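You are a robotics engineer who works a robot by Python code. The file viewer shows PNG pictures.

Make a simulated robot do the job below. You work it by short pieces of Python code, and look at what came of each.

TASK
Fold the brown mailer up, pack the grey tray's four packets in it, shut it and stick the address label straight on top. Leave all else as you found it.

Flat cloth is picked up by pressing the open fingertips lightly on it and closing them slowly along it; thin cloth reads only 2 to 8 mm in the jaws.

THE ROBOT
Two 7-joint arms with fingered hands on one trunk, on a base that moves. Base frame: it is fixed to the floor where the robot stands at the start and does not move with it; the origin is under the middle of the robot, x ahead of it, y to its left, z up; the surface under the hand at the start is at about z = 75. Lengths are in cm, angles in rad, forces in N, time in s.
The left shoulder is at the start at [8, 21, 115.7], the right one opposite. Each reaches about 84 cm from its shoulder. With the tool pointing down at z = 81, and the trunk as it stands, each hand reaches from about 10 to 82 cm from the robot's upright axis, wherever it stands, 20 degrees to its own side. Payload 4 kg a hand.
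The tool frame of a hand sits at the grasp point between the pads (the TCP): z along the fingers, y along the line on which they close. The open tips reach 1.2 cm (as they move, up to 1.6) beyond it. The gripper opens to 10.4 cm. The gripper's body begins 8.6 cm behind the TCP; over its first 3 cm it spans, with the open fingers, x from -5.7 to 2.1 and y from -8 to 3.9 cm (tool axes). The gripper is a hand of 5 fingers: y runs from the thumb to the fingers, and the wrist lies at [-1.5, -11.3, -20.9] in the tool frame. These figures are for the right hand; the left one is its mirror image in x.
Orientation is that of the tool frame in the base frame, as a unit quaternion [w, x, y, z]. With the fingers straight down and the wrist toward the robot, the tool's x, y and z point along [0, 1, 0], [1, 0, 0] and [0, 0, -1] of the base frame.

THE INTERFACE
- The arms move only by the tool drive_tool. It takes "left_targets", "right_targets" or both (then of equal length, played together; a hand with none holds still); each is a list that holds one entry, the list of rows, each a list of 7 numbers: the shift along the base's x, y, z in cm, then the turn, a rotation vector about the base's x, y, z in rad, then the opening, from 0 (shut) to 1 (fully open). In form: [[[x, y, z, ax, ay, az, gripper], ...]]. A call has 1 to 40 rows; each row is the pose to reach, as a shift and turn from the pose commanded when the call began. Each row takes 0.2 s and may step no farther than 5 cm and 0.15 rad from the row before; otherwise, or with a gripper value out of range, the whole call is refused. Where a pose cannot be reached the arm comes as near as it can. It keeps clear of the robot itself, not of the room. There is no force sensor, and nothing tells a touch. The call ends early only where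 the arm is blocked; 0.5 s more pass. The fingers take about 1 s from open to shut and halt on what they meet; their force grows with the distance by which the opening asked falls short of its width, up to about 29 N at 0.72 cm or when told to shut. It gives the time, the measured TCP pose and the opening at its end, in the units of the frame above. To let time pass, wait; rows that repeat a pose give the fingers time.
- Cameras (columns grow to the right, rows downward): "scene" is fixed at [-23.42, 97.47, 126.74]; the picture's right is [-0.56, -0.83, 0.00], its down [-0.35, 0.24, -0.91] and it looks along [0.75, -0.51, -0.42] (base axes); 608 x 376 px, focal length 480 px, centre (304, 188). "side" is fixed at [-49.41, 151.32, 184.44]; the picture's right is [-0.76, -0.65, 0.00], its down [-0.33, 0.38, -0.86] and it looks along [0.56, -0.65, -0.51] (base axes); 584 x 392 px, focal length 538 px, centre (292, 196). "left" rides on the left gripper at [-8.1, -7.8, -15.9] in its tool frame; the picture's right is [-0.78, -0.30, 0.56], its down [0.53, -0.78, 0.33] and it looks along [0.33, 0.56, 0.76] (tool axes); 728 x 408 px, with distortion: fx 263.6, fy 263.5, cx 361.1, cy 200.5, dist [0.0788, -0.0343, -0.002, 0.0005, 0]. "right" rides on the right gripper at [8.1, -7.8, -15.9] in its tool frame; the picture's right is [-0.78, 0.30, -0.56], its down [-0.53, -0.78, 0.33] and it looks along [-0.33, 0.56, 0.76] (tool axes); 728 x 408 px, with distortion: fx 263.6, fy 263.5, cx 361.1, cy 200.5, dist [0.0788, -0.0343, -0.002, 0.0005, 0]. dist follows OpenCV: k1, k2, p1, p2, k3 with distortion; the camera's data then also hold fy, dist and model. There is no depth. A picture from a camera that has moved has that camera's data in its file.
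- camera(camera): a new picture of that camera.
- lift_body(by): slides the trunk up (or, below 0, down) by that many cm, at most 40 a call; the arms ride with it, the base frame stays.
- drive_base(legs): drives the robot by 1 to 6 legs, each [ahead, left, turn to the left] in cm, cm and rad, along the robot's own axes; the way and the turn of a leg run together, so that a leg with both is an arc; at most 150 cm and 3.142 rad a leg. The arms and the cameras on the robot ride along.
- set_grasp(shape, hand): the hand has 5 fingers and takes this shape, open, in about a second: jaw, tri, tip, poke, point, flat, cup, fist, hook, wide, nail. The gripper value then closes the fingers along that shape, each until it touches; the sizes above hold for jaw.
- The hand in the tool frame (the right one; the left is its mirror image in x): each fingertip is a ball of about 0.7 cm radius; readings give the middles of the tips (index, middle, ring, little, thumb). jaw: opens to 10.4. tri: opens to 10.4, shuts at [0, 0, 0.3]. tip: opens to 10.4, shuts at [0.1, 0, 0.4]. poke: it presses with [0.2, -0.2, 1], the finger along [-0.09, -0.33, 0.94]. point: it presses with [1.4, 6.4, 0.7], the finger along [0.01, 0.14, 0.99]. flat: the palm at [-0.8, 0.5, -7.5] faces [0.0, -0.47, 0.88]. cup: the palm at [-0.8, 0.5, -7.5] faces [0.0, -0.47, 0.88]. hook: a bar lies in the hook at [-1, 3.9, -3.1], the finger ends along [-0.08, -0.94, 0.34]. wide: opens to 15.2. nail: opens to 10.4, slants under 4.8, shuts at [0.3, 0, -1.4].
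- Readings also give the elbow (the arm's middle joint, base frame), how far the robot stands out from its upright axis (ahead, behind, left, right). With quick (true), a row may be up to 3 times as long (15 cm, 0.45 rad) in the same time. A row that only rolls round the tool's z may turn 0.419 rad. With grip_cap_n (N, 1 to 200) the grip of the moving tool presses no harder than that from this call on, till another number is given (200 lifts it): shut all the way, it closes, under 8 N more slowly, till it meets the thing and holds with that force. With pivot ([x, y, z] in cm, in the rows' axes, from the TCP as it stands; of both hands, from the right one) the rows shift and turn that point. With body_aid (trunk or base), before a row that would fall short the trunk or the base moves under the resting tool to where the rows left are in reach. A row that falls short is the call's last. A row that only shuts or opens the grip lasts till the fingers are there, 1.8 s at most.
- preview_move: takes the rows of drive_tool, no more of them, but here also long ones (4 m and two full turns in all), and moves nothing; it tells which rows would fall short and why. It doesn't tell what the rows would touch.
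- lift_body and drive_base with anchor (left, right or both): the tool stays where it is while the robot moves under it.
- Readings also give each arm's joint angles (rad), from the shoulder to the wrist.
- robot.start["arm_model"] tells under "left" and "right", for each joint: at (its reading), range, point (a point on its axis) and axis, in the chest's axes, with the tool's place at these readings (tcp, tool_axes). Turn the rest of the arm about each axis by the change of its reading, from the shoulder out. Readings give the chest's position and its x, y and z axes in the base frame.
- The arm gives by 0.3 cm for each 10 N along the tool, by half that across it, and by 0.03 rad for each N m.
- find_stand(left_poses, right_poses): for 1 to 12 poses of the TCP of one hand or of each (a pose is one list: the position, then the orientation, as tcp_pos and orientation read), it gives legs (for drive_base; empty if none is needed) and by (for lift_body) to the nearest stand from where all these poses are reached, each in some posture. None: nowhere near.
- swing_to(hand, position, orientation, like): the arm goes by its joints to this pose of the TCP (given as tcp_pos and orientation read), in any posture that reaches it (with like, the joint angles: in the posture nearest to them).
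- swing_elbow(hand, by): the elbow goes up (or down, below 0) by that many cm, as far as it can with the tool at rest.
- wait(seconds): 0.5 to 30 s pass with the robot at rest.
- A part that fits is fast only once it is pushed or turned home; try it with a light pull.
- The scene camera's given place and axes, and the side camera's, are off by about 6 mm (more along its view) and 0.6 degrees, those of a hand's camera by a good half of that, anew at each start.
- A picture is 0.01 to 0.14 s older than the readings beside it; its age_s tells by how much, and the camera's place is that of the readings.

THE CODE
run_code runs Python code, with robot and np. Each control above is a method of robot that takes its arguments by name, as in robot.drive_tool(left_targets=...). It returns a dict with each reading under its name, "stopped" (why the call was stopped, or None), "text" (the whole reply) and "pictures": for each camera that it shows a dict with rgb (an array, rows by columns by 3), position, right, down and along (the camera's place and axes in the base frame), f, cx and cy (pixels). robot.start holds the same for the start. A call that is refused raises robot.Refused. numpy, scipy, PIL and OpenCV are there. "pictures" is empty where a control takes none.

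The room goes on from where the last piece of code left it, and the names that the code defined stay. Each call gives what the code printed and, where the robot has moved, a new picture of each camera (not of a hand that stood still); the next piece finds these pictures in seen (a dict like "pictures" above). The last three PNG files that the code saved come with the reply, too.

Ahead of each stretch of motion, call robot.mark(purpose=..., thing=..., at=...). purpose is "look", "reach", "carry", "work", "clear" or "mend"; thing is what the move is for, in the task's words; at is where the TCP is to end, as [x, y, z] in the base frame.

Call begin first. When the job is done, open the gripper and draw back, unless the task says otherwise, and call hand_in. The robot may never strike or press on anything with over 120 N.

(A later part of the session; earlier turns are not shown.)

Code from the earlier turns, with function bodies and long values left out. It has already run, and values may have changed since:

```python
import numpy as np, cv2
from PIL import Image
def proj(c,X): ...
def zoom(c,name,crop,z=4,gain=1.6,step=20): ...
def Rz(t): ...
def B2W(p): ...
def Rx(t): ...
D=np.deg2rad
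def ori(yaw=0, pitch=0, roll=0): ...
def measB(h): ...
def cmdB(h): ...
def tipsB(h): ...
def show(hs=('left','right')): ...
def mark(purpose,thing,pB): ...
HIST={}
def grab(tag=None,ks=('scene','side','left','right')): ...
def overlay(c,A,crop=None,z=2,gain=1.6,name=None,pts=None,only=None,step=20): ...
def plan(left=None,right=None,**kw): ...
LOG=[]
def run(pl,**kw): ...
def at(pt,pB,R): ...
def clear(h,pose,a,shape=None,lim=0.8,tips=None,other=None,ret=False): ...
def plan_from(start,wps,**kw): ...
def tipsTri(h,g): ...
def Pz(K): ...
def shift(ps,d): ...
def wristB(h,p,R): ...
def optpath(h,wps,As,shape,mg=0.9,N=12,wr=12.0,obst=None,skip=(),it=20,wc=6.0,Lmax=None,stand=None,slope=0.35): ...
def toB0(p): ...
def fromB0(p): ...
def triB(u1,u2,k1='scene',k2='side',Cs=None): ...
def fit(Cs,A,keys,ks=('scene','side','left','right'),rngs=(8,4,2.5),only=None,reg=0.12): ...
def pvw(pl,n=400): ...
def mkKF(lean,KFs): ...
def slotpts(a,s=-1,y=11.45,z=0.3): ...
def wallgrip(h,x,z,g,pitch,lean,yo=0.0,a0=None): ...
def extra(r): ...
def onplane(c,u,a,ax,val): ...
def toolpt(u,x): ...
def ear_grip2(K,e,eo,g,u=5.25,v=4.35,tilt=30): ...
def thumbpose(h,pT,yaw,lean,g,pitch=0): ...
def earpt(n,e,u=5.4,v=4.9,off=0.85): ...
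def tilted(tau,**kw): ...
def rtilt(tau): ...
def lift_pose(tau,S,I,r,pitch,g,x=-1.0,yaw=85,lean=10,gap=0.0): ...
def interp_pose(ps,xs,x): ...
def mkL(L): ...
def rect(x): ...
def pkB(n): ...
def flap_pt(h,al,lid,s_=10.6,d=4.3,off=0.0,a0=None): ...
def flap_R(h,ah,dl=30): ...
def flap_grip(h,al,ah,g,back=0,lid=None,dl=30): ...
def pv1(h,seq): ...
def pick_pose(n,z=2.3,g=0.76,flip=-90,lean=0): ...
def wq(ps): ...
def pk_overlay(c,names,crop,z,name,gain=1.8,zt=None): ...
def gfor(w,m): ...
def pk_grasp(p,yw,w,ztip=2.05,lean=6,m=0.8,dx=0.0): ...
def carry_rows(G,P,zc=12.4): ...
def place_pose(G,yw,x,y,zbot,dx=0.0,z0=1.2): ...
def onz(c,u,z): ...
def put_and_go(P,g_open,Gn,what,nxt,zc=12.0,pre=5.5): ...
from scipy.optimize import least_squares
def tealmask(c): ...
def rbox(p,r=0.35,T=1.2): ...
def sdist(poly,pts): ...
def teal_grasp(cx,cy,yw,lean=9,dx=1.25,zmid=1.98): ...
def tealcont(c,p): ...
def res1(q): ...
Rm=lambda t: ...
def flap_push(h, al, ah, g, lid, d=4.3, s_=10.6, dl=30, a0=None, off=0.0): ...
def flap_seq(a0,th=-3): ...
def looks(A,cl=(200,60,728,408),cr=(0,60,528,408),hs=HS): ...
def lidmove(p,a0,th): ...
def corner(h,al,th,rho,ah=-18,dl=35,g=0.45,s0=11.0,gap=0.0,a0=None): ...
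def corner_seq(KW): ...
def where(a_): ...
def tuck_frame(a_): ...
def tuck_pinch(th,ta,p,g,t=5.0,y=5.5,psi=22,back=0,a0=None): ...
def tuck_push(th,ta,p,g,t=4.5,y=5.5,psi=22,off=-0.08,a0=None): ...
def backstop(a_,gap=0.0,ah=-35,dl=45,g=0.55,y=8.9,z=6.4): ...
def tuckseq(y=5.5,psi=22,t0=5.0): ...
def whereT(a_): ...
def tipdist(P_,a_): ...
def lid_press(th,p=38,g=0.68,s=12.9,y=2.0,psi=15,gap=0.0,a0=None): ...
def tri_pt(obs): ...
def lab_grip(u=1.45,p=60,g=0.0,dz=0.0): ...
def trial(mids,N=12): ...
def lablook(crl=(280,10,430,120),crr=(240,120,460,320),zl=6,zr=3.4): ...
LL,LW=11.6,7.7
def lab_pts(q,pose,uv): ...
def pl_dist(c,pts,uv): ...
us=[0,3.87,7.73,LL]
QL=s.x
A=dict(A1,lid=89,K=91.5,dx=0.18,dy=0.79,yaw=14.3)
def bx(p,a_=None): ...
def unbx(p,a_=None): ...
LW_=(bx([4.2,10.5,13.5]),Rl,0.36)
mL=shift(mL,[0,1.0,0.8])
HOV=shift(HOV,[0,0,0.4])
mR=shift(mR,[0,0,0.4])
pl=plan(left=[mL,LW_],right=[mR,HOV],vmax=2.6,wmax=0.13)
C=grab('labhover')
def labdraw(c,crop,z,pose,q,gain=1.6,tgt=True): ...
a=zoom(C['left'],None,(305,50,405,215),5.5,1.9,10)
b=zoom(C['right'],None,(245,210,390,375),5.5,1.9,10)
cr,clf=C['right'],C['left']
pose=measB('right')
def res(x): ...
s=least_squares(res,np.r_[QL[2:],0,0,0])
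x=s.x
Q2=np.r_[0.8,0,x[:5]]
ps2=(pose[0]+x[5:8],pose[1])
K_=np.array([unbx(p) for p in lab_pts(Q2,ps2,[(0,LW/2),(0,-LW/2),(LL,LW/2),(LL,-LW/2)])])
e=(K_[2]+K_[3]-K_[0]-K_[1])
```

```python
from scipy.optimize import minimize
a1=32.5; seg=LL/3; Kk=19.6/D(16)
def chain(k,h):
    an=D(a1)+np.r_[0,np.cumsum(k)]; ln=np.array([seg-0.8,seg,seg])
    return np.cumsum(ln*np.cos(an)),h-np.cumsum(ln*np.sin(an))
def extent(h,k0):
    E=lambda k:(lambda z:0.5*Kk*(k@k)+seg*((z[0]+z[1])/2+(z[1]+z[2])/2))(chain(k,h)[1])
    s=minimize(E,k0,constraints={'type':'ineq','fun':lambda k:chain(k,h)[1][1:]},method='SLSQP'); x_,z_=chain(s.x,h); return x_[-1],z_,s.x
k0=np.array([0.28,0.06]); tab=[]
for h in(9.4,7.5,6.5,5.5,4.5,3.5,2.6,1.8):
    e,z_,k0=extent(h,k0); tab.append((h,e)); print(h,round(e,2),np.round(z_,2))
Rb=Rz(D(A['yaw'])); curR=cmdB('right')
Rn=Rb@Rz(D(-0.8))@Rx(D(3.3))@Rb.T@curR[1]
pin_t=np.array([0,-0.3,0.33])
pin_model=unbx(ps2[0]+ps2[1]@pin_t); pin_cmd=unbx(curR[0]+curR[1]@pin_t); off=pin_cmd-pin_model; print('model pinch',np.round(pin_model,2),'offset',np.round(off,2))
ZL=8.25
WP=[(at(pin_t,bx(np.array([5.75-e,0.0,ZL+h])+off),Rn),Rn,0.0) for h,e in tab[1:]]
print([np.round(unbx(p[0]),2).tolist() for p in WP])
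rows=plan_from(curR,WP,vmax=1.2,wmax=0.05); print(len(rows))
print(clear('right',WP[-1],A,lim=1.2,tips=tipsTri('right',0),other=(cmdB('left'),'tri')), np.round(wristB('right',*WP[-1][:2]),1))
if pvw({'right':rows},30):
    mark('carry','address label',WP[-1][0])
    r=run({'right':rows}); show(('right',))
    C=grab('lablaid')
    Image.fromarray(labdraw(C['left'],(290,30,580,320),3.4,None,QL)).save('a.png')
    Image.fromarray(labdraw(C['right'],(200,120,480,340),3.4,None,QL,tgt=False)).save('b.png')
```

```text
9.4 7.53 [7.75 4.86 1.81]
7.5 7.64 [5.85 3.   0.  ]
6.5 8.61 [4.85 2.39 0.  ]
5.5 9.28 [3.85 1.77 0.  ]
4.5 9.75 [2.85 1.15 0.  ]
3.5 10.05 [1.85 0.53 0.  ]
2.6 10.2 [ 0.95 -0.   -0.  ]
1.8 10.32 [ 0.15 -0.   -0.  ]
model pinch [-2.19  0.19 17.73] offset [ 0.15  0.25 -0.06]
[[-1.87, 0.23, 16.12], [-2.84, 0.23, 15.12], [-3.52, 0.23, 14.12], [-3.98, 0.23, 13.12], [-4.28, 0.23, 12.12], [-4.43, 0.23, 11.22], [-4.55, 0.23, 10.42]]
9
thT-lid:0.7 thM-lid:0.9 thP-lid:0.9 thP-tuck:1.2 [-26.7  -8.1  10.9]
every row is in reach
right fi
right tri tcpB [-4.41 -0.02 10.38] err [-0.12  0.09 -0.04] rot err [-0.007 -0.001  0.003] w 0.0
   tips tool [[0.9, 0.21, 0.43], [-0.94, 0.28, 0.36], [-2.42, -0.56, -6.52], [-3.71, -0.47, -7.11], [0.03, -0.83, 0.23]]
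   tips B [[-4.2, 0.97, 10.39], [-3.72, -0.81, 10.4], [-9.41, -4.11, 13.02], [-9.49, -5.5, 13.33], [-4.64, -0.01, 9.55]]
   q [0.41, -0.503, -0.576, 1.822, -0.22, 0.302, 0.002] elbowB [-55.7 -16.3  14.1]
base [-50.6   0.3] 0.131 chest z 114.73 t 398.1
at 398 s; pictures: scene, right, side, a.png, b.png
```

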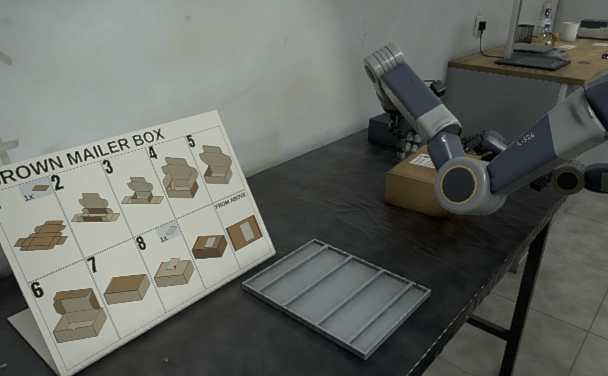

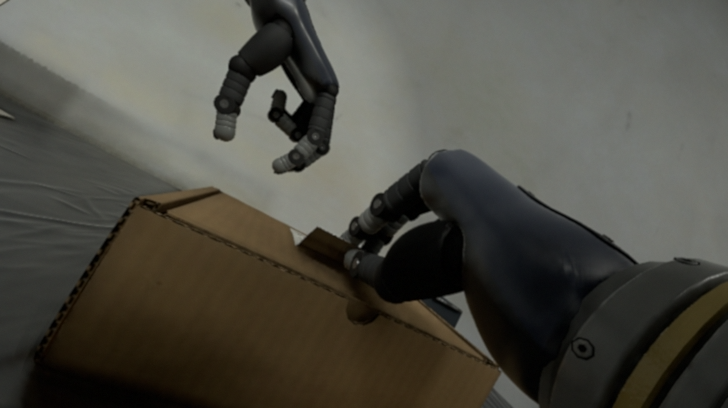

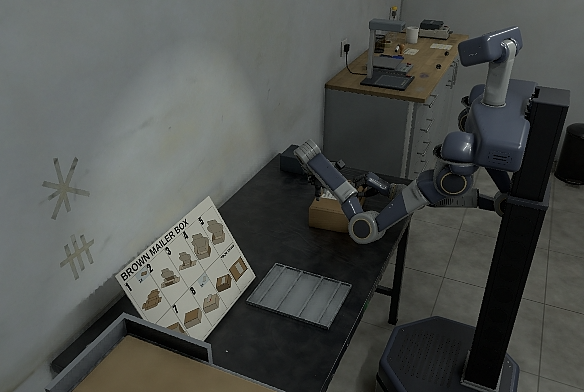

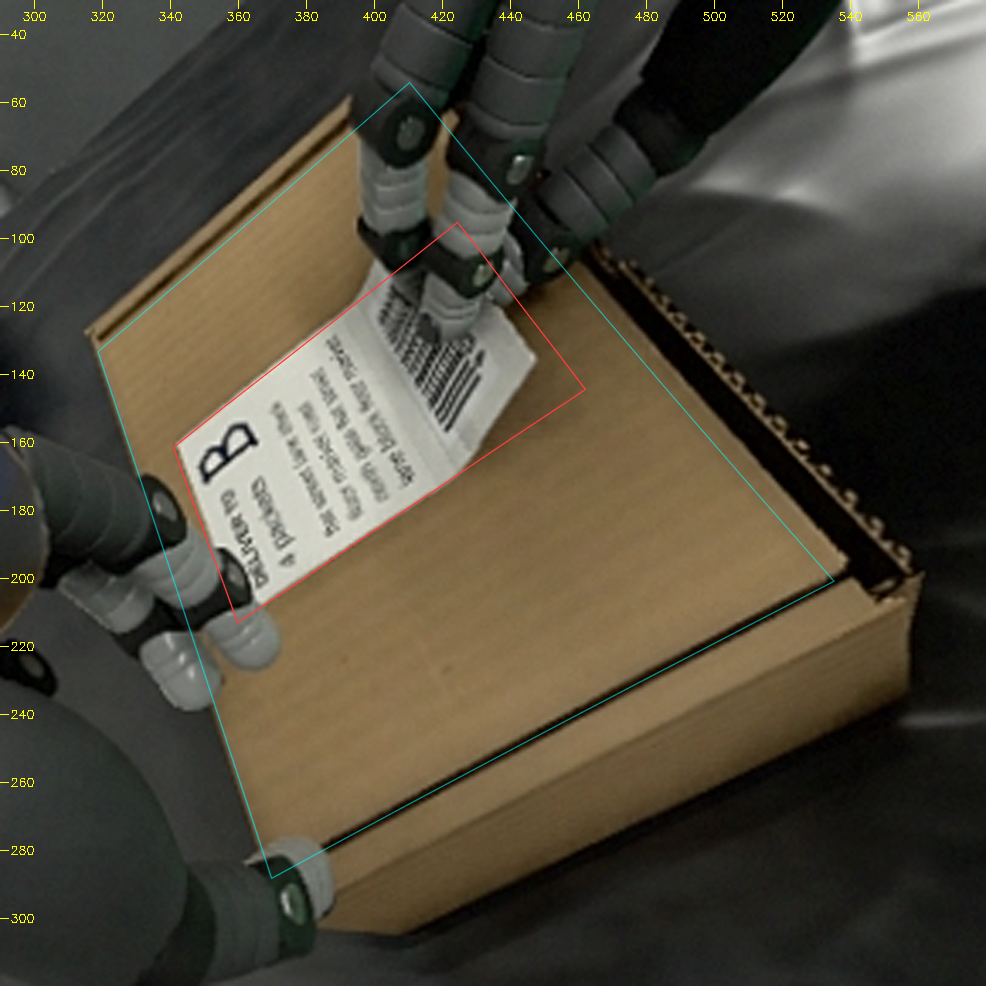

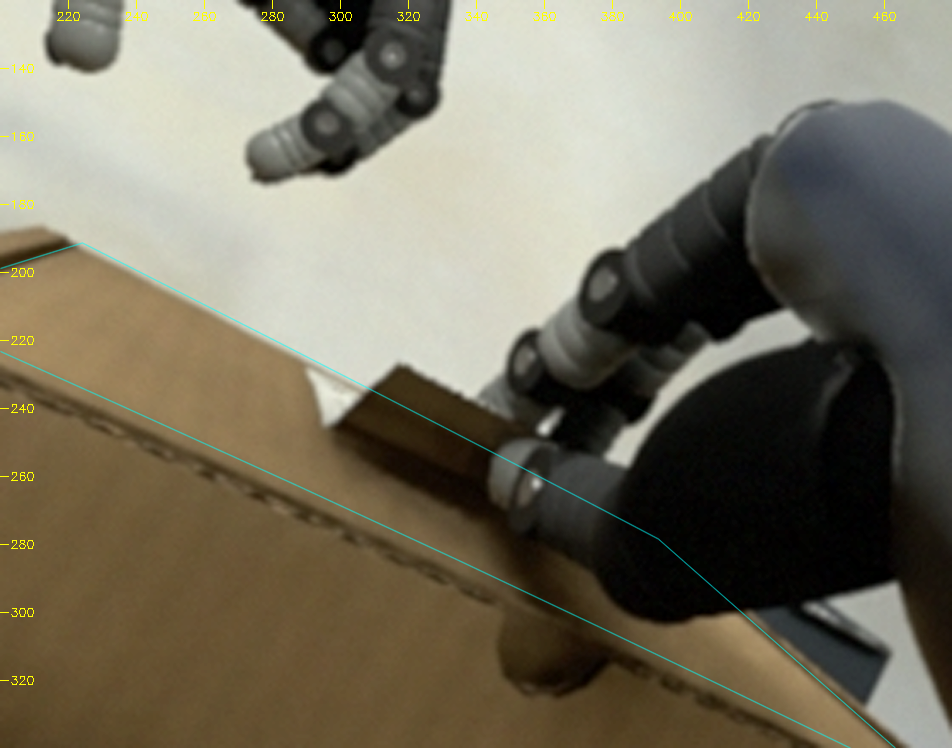

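```python
Rl=ori(-90+A['yaw'],0,0)@Rx(D(-1.2))
T_=np.array(tipsTri('left',0.36))@Rl.T; print(np.round(T_[[0,1,4]],2))
def Lp(x,z,g=0.36,y=0.0): return (bx([x,y,z]),Rl,g)
rows=plan_from(cmdB('left'),[Lp(3.9,11.8,y=2.5),Lp(3.9,10.2)],vmax=3.0)+[Lp(3.9,9.4),Lp(3.9,8.75)]
print(len(rows),[clear('left',p,A,lim=0.3,tips=tipsTri('left',0.36),other=(cmdB('right'),'nail')) for p in rows])
if pvw({'left':rows},30):
    mark('work','address label',rows[-1][0])
    r=run({'left':rows}); show()
    C=grab('labpress1')
    Image.fromarray(labdraw(C['left'],(260,40,600,380),2.8,None,QL)).save('a.png')
    Image.fromarray(labdraw(C['right'],(200,120,480,340),3.4,None,QL,tgt=False)).save('b.png')
```

```text
[[-0.17 -2.69 -0.35]
 [ 1.49 -2.27 -0.35]
 [-0.63  2.47 -0.39]]
7 ['', '', '', '', '', 'thT-lid:0.0 mdT-lid:0.1 ixT-lid:0.1', 'thT-lid:-0.6 mdT-lid:-0.6 ixT-lid:-0.6']
every row is in reach
left fin
left tri tcpB [3.83 1.65 9.19] err [-0.13 -0.1   0.44] rot err [ 0.003 -0.002  0.002] w 3.9
   tips tool [[-0.86, 2.65, 0.41], [0.93, 2.58, 0.44], [2.52, -0.67, -5.63], [3.57, -0.93, -6.18], [-0.01, -2.68, 0.33]]
   tips B [[3.66, -1.14, 8.83], [5.37, -0.62, 8.8], [6.06, 3.03, 14.81], [7.01, 3.55, 15.36], [3.15, 4.24, 8.81]]
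   q [-0.056, 0.895, -0.515, 1.059, 0.935, -1.443, -0.89] elbowB [-23.4  24.7  19.3]
right tri tcpB [-4.41 -0.19 10.55] err [-0.13 -0.07  0.13] rot err [-0.005 -0.004  0.006] w 0.0
   tips tool [[0.9, 0.21, 0.43], [-0.94, 0.28, 0.36], [-2.42, -0.56, -6.52], [-3.71, -0.47, -7.11], [0.03, -0.83, 0.23]]
   tips B [[-4.2, 0.81, 10.57], [-3.72, -0.96, 10.57], [-9.41, -4.29, 13.17], [-9.49, -5.68, 13.47], [-4.63, -0.17, 9.72]]
   q [0.414, -0.503, -0.581, 1.82, -0.22, 0.302, -0.002] elbowB [-55.8 -16.2  14.3]
base [-50.6   0.3] 0.131 chest z 114.65 t 400.0
at 400 s; pictures: scene, left, side, a.png, b.png
```

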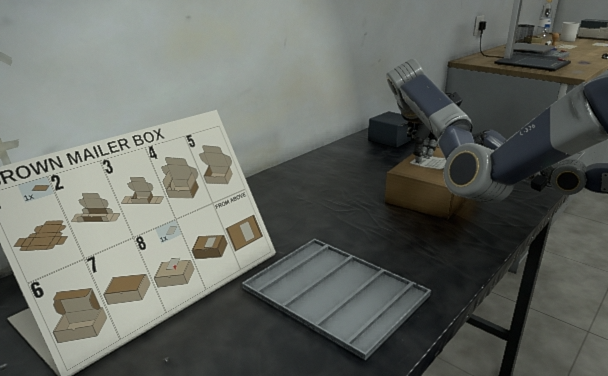

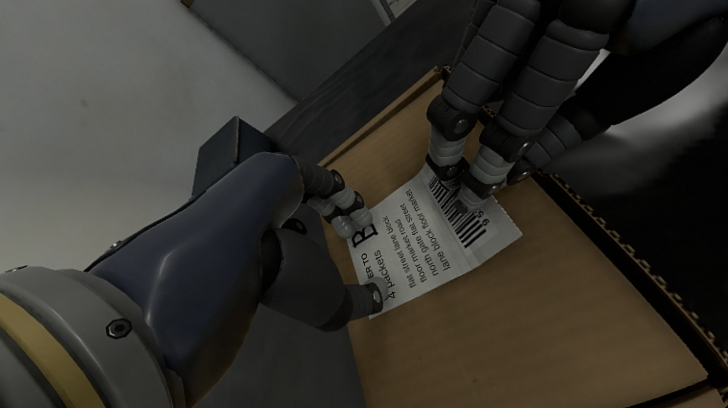

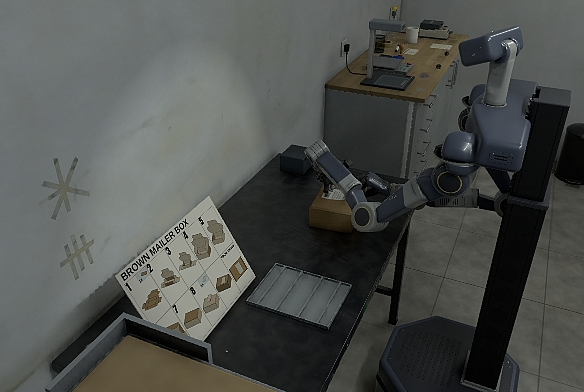

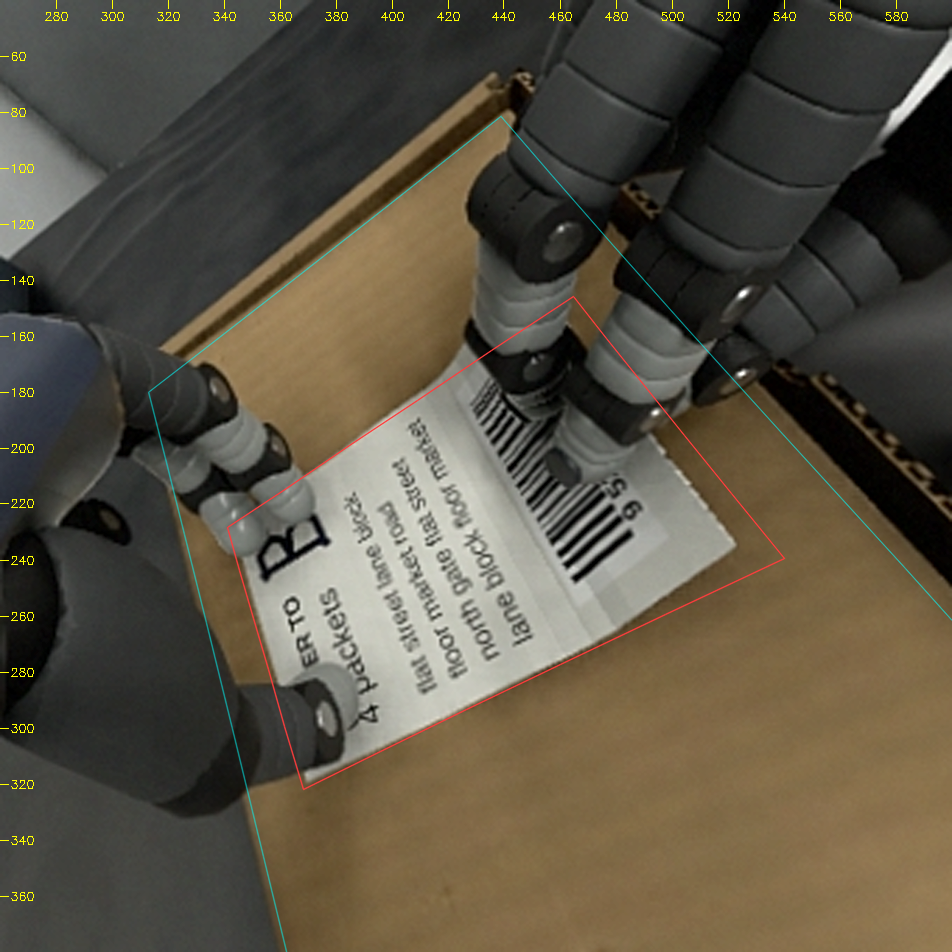

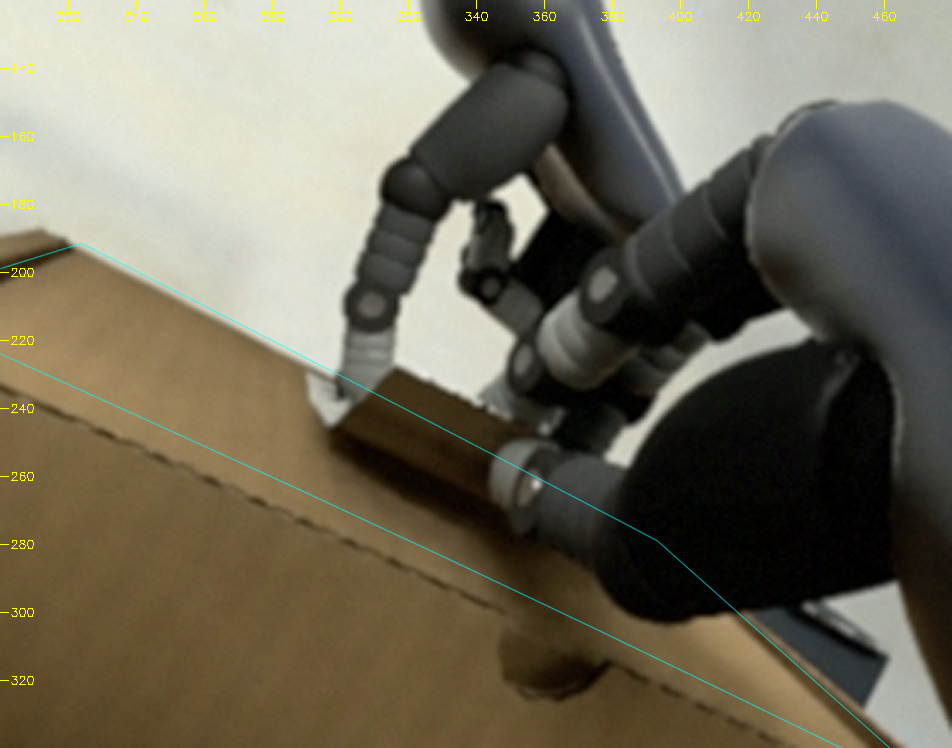

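```python
curR=cmdB('right'); exb=Rz(D(A['yaw']))@[1,0,0]
w=[(curR[0]+[0,0,0.1],curR[1],0.14),(curR[0]-exb*1.5+[0,0,0.15],curR[1],0.16),(curR[0]-exb*3.2+[0,0,0.9],curR[1],0.22)]
away=(np.array([-6.5,-12.5,19.5]),ori(A['yaw']+12,44,0),0.7)
rows=w[:2]+plan_from(w[1],[w[2],(curR[0]-exb*4.2+[0,-3,4.0],curR[1],0.4),away],vmax=3.2,wmax=0.12)
bad=[(i,clear('right',p,A,lim=0.4,tips=tipsTri('right',p[2]),other=(cmdB('left'),'nail'))) for i,p in enumerate(rows)]; print([b for b in bad if b[1]])
if pvw({'right':rows},200):
    mark('clear','address label',away[0])
    r=run({'right':rows}); show()
    C=grab('labrel')
    Image.fromarray(labdraw(C['left'],(260,40,600,380),2.8,None,QL)).save('a.png')
```

```text
[(0, 'thT-lid:0.2'), (1, 'thT-lid:0.2')]
every row is in reach
right fingertips at the last pose, as now bent (base frame): [[44.7, -3.8, 94.3], [45.8, -5.2, 94.4], [42.3, -9.6, 98.8], [42.5, -10.9, 99.2], [44.5, -5.0, 93.8]]
left tri tcpB [3.67 1.26 9.19] err [-0.29 -0.5   0.44] rot err [0.004 0.004 0.002] w 3.85
   tips tool [[-0.86, 2.65, 0.41], [0.93, 2.58, 0.44], [2.52, -0.67, -5.63], [3.57, -0.93, -6.18], [0.08, -2.68, 0.27]]
   tips B [[3.5, -1.53, 8.82], [5.21, -1.02, 8.79], [5.94, 2.63, 14.8], [6.89, 3.15, 15.34], [3.08, 3.87, 8.88]]
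   q [-0.059, 0.895, -0.517, 1.059, 0.935, -1.442, -0.883] elbowB [-23.4  24.9  19.8]
right tri tcpB [ -6.79 -12.54  19.45] err [-0.29 -0.04 -0.05] rot err [-0.001 -0.004  0.002] w 7.45
   tips tool [[0.93, 4.25, 0.41], [-0.87, 4.3, 0.42], [-2.52, -0.8, -5.58], [-3.59, -0.96, -6.19], [-0.01, -4.78, 0.33]]
   tips B [[-4.23, -10.22, 22.12], [-3.39, -11.81, 22.15], [-9.68, -16.77, 22.9], [-9.69, -17.97, 23.23], [-9.65, -13.97, 15.88]]
   q [-1.035, -0.852, 0.918, 2.347, 0.319, -0.304, 0.326] elbowB [-50.7 -40.5  20.9]
base [-50.6   0.3] 0.131 chest z 114.78 t 403.0
at 403 s; pictures: scene, right, left, side, a.png
```

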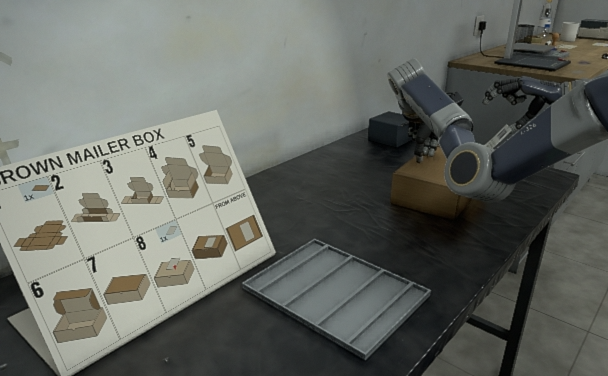

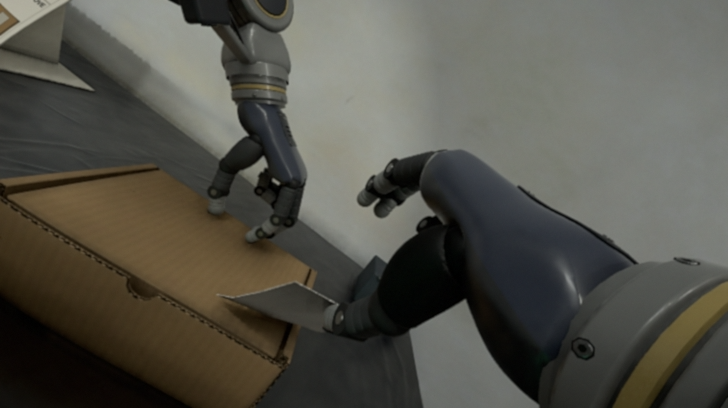

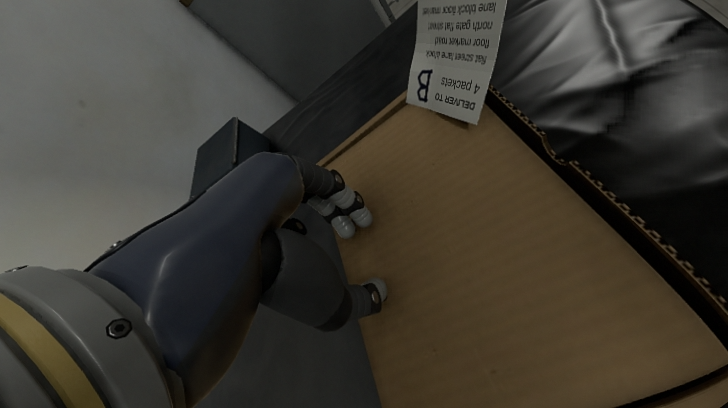

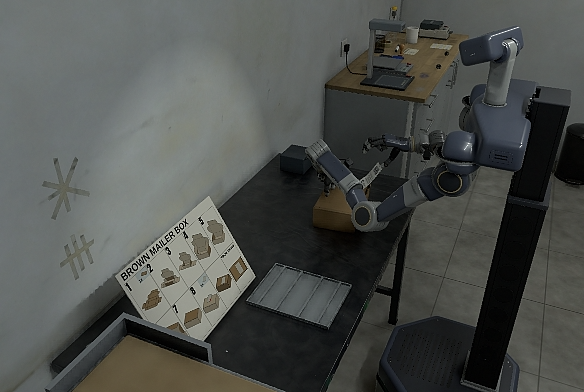

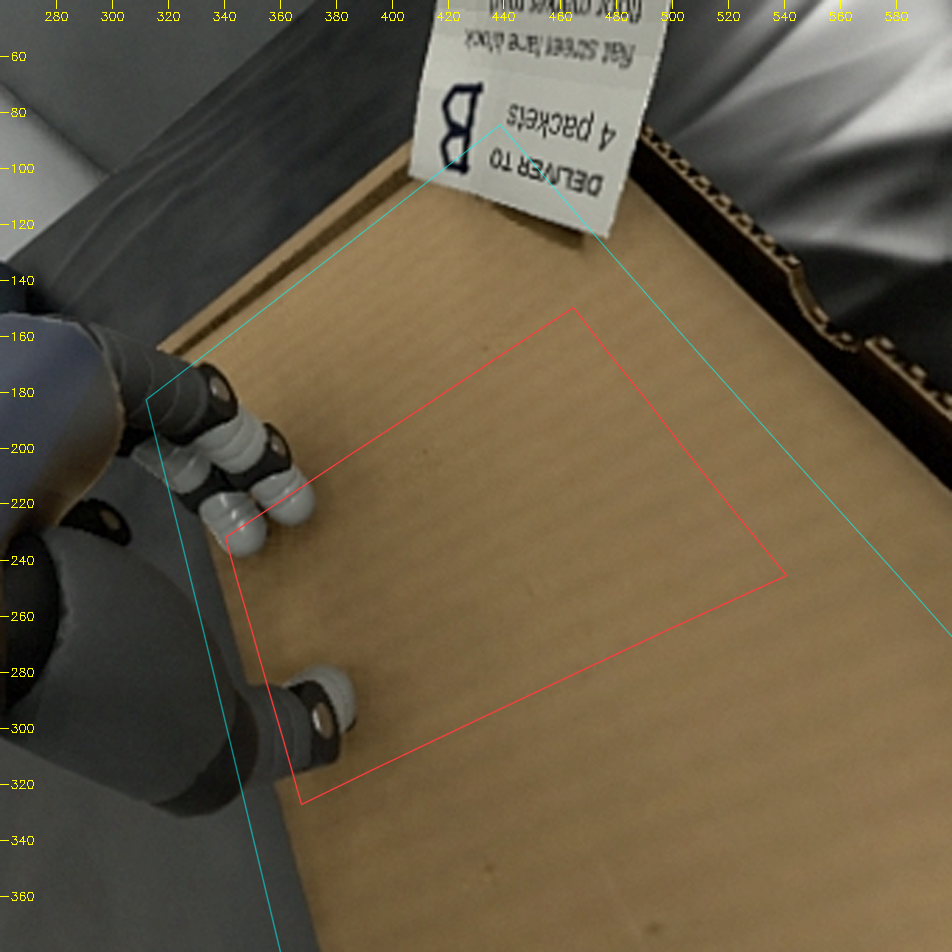

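```python
a=zoom(C['right'],None,(205,255,405,375),6,2.2,10)
Image.fromarray(a).save('a.png')
a=zoom(C['scene'],None,(465,85,565,165),9,1.8,10); b=zoom(C['side'],None,(345,130,425,210),9,1.8,10)
Image.fromarray(np.hstack([a,b])).save('b.png')
a=zoom(HIST['labfree']['right'],None,(310,215,400,295),7,2.4,10); b=zoom(HIST['labpress1']['right'],None,(310,215,400,295),7,2.6,10); c_=zoom(HIST['prelabel']['right'],None,(310,235,400,315),7,2.2,10)
Image.fromarray(np.hstack([a,b,c_])).save('c.png')
print(LOG[-1][:1500])
```

```text
clock: 403.0
left_tcp_pos: [53.21, 10.19, 84.19]
left_orientation: [0.008, 0.981, 0.193, 0.0]
left_gripper_width: 3.85
left_shape: tri
left_fingertips: [[-0.86, 2.65, 0.41], [0.93, 2.58, 0.44], [2.52, -0.67, -5.63], [3.57, -0.93, -6.18], [0.08, -2.68, 0.27]]
left_joint angles: [-0.059, 0.895, -0.517, 1.059, 0.935, -1.442, -0.883]
left_elbow: [23.14, 29.9, 94.8]
right_tcp_pos: [44.72, -4.9, 94.45]
right_orientation: [0.177, 0.433, 0.819, 0.332]
right_gripper_width: 7.45
right_shape: tri
right_fingertips: [[0.93, 4.25, 0.41], [-0.87, 4.3, 0.42], [-2.52, -0.8, -5.58], [-3.59, -0.96, -6.19], [-0.01, -4.78, 0.33]]
right_joint angles: [-1.035, -0.852, 0.918, 2.347, 0.319, -0.304, 0.326]
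right_elbow: [4.98, -38.55, 95.93]
right joints allow a turn about the tool's z of: [1.92, -0.175]
trunk travel left (down, up): [-52.3, 31.7]
robot x, y, heading: [-0.45, 1.8, 0.268]
stands out: [60.7, 27.0, 27.7, 47.8]
chest position: [-0.58, 1.49, 114.78]
chest axes: [[0.9638, 0.2666, -0.0003], [-0.2666, 0.9638, 0.0012], [0.0006, -0.0011, 1.0]]
at 403 s; pictures: a.png, b.png, c.png
```

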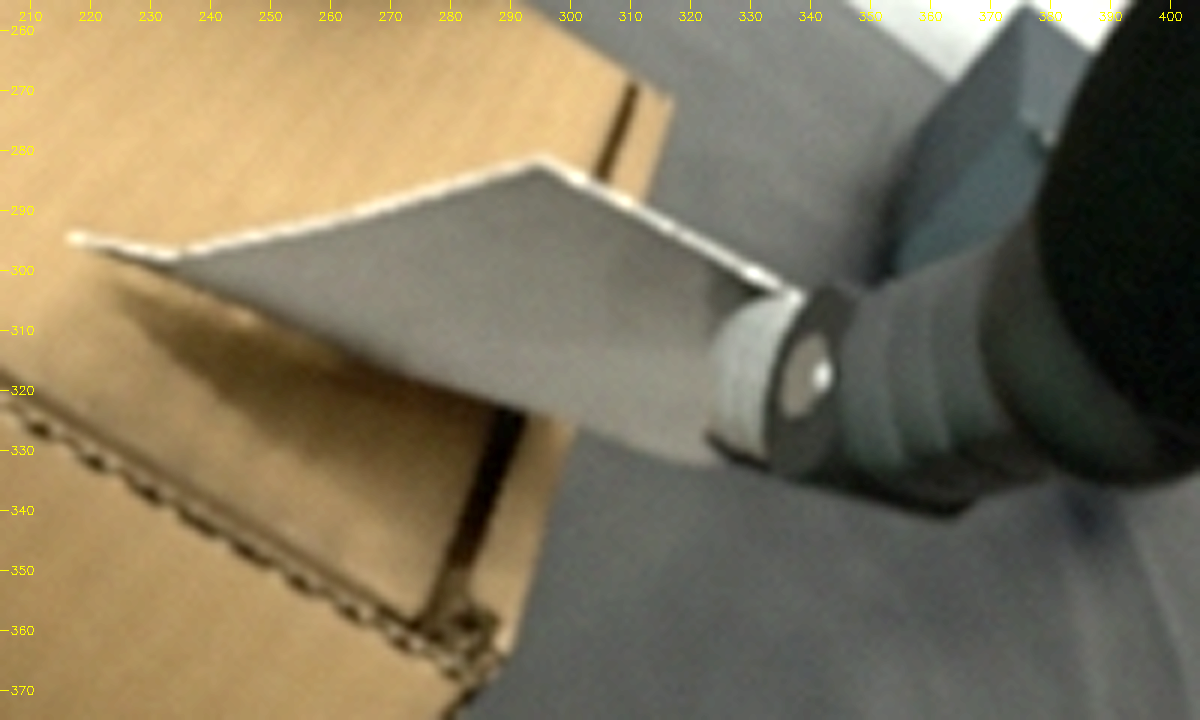

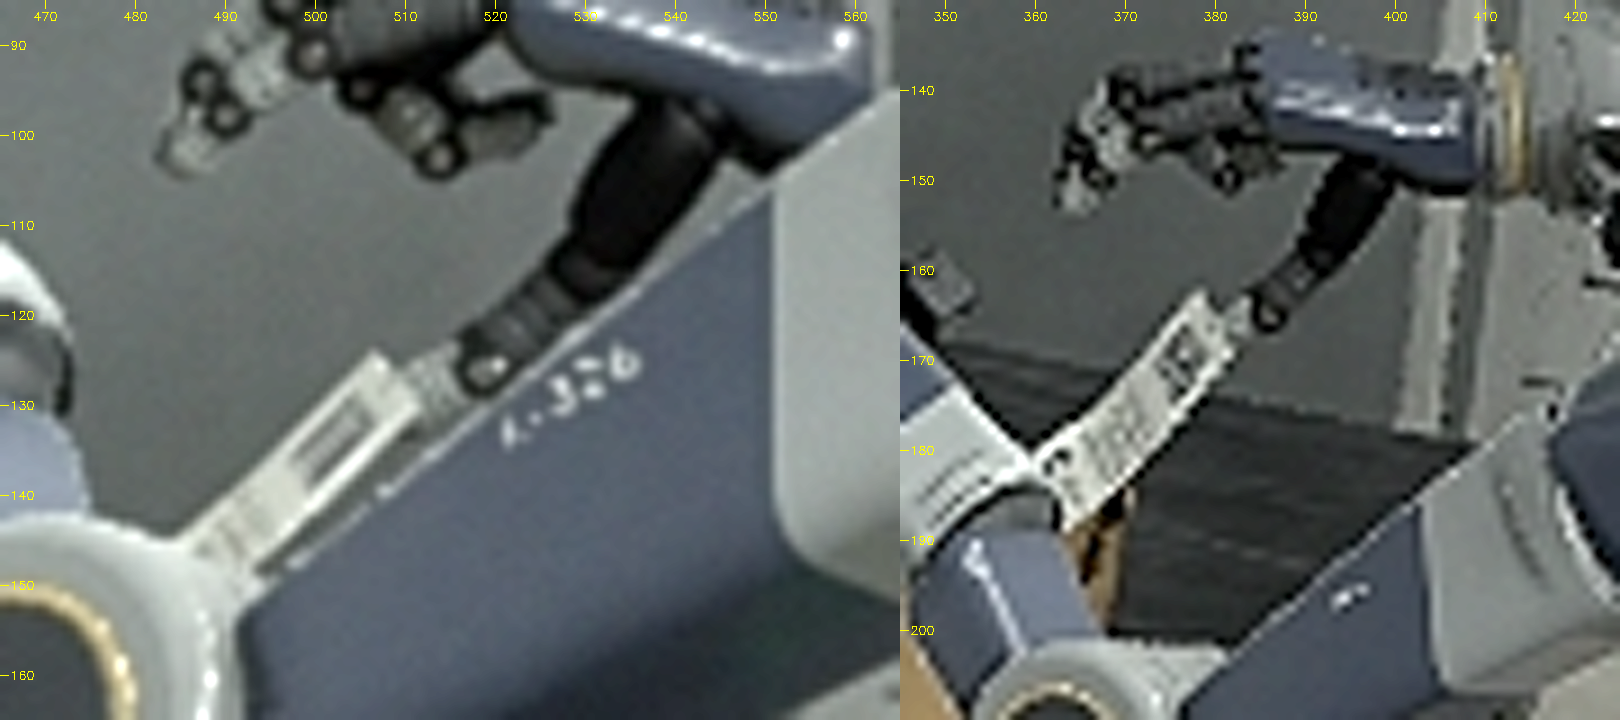

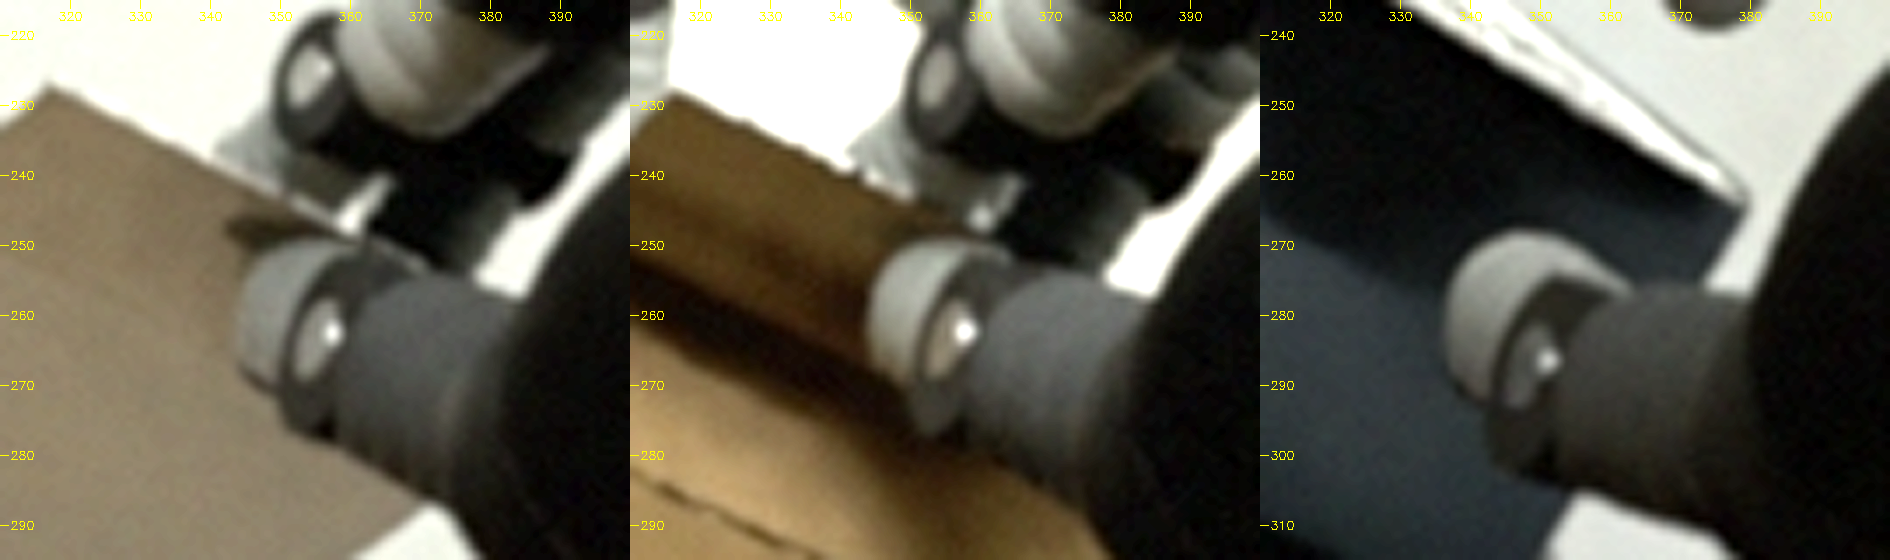

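```python
import inspect
names=['grab','proj','ray','onz','tri_pt','zoom','mont','overlay','looks','labdraw','lab_pts','pl_dist','fit','clear','chk2','ori','at','tipsTri','tipsB','measB','cmdB','shift','interp_pose','plan','plan_from','run','pvw','pv1','show','mark','wristB','reach2','Lp','lid_press','bx','unbx','panels']
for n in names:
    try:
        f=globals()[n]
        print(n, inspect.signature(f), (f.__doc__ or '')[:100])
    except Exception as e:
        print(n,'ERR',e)
C=grab('re0')
print(C.keys())
print(A)
```

```text
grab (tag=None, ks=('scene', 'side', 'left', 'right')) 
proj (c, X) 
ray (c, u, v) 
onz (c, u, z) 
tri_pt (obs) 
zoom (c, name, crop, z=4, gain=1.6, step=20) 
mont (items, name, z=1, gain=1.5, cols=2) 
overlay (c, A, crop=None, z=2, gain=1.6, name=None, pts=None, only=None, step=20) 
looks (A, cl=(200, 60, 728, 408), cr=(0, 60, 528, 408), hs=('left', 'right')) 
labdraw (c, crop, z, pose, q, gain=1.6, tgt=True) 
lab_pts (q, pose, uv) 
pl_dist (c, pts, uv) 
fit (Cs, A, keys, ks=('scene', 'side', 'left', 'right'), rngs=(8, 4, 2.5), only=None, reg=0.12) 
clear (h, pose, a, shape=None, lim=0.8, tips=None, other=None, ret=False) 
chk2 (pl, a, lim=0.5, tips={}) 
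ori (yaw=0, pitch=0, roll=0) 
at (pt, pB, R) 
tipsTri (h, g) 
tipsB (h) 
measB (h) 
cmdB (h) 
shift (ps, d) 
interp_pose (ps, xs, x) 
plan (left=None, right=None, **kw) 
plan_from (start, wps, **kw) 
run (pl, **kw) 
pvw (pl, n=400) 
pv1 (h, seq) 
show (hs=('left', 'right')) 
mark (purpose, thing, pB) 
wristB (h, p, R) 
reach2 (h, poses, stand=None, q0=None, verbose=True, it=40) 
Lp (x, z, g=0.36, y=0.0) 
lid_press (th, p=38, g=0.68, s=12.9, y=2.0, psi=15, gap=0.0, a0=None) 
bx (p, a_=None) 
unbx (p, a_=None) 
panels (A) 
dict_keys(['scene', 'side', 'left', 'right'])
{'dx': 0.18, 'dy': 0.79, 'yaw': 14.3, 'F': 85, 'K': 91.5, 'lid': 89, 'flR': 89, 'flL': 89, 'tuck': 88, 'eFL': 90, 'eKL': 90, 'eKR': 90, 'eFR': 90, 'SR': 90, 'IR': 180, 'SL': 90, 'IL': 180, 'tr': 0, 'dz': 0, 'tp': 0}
at 403 s; pictures: none, as the robot has not moved
```

```python
from PIL import Image
for k in C:
    Image.fromarray(C[k]['rgb']).save(f'/tmp/cur_{k}.png')
def up(k,crop,z,gain=1.4):
    im=np.clip(C[k]['rgb'].astype(float)*gain,0,255).astype(np.uint8)
    x0,y0,x1,y1=crop
    return Image.fromarray(im[y0:y1,x0:x1]).resize(((x1-x0)*z,(y1-y0)*z),Image.BICUBIC)
up('left',(0,0,728,408),2).save('/tmp/a_left.png')
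up('right',(0,0,728,408),2).save('/tmp/a_right.png')
print([proj(C['scene'],np.array(p)) for p in [[0,0,0]]])
up('scene',(0,0,608,376),3,1.2).save('/tmp/a_scene.png')
```

```text
[array([572.95583341, 527.16746777])]
at 403 s; pictures: a_left.png, a_right.png, a_scene.png
```

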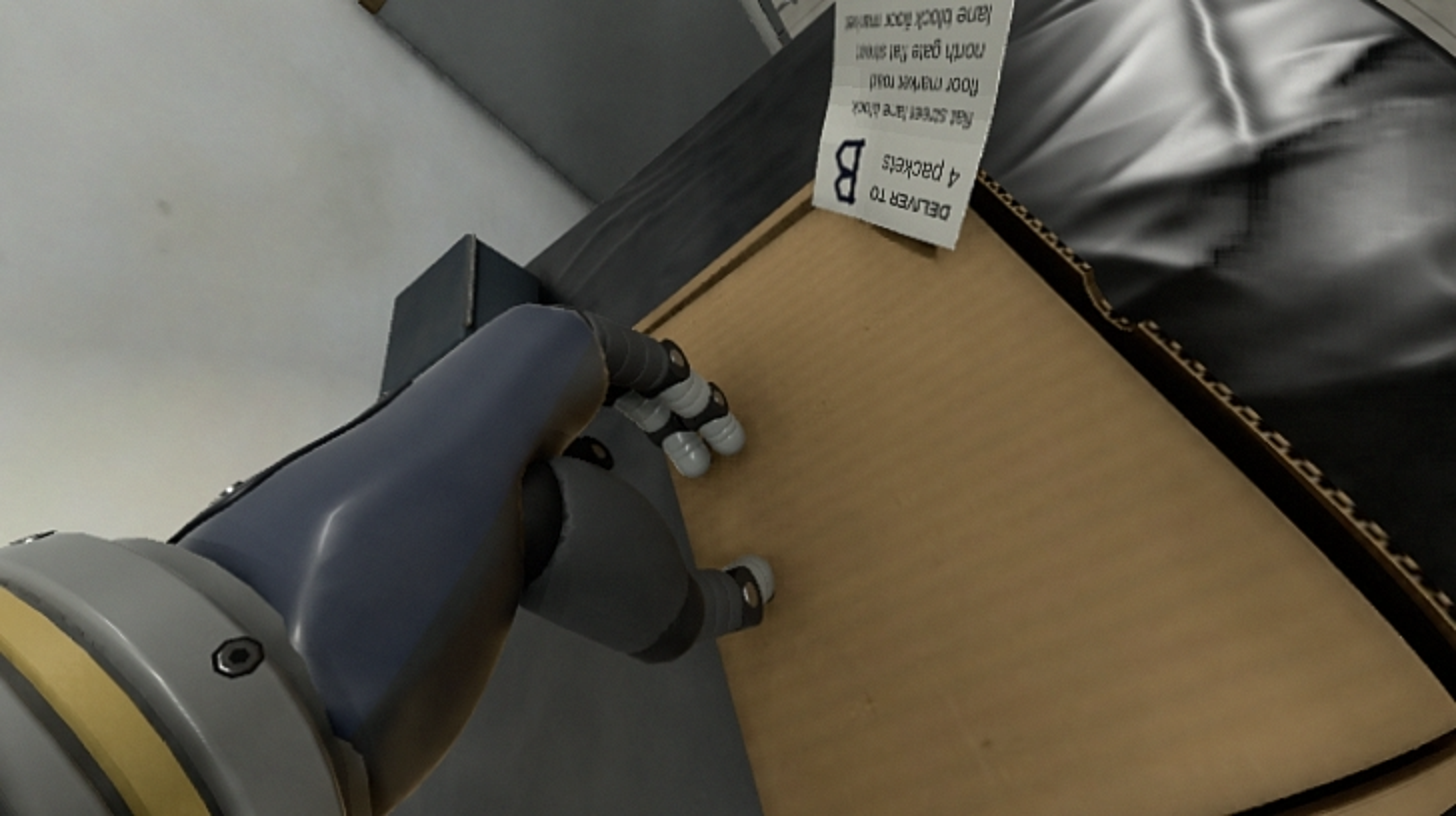

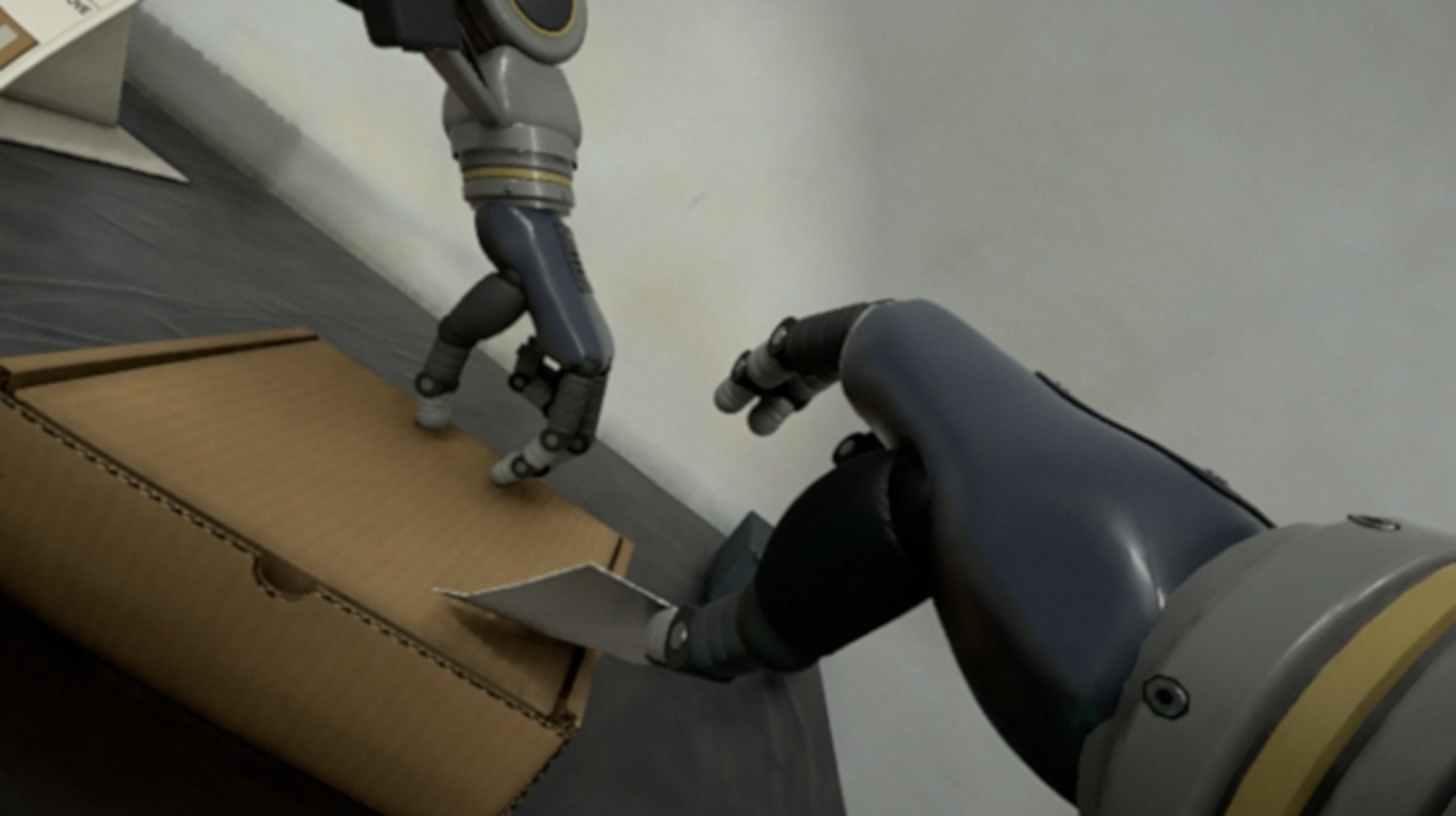

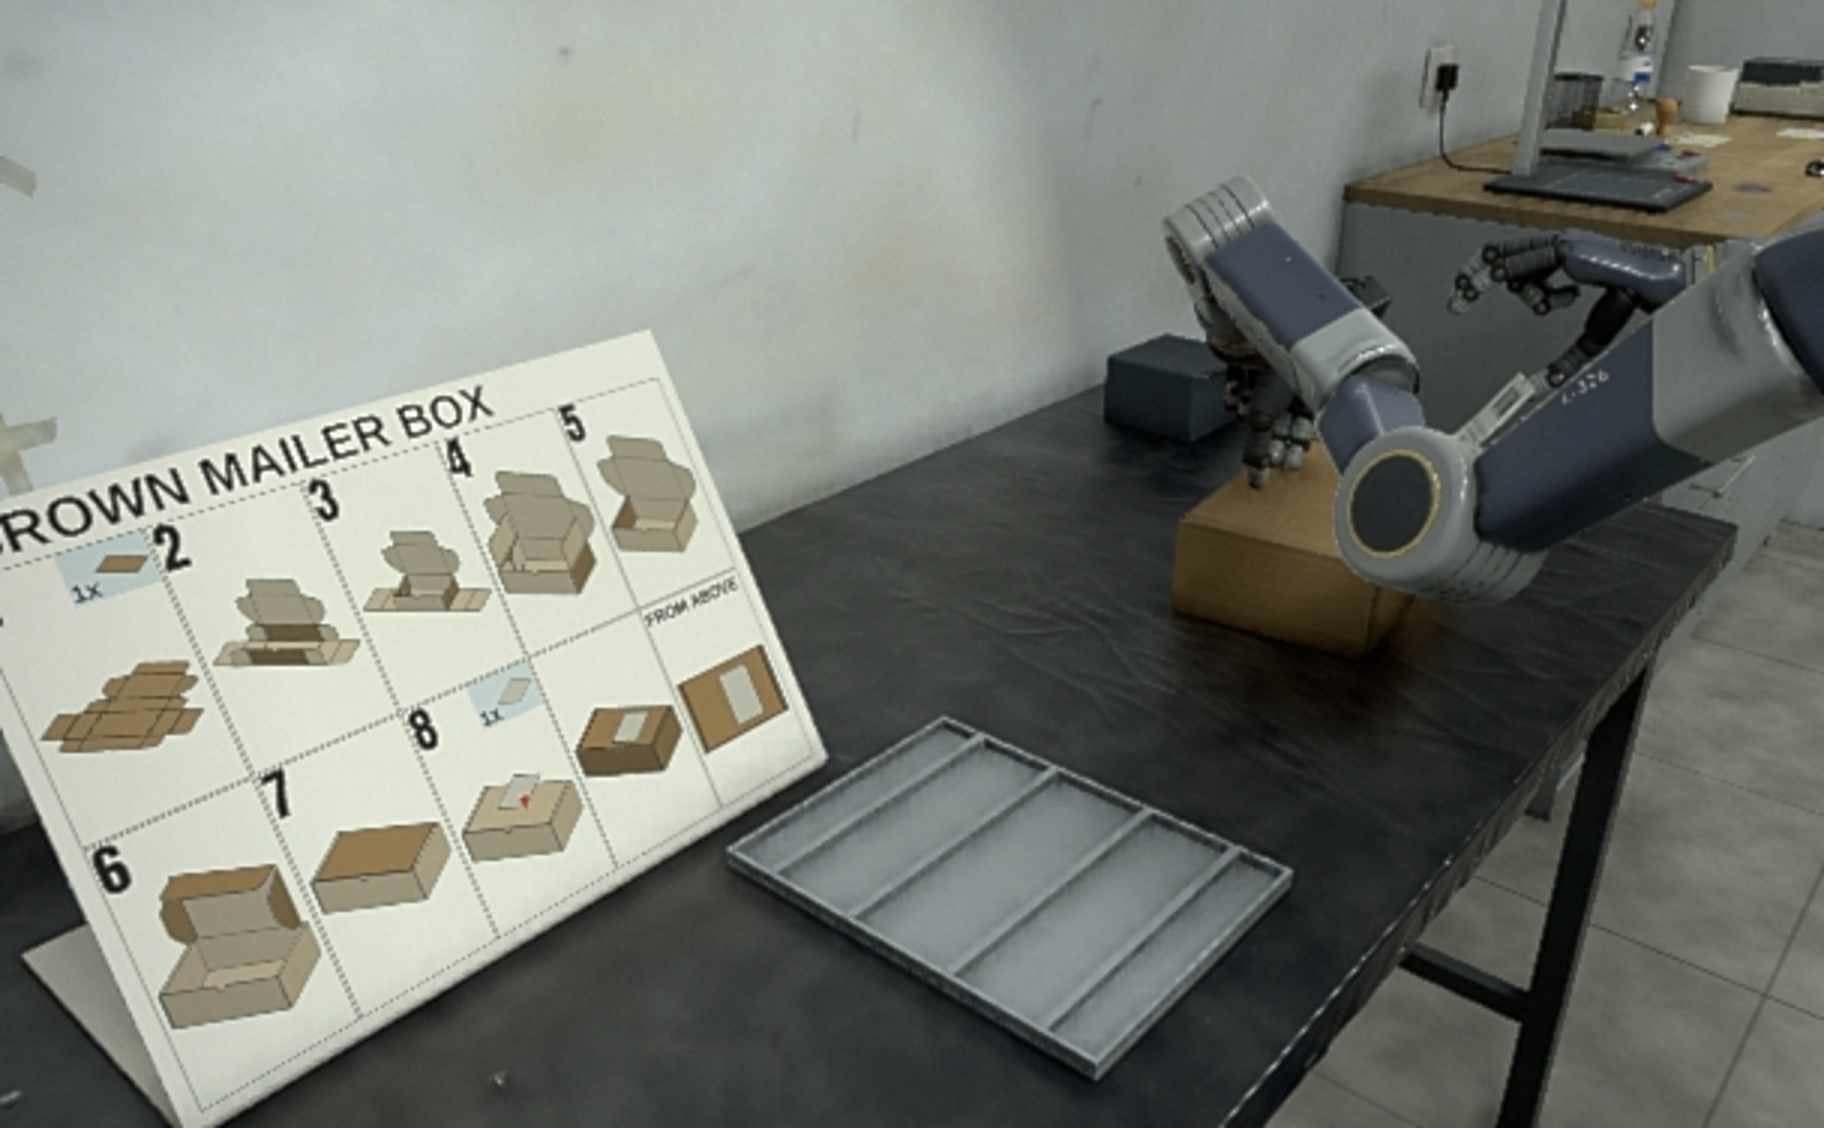

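```python
up('right',(200,250,400,380),8,2.0).save('/tmp/b_right.png')
up('scene',(470,70,580,180),10,1.6).save('/tmp/b_scene.png')
p=proj(C['side'],B2W(np.array([-6,-12,14.])))
print(p)
x,y=int(p[0]),int(p[1])
up('side',(x-50,y-45,x+50,y+45),12,1.6).save('/tmp/b_side.png')
```

```text
[369.7185322  171.34267858]
at 403 s; pictures: b_right.png, b_scene.png, b_side.png
```

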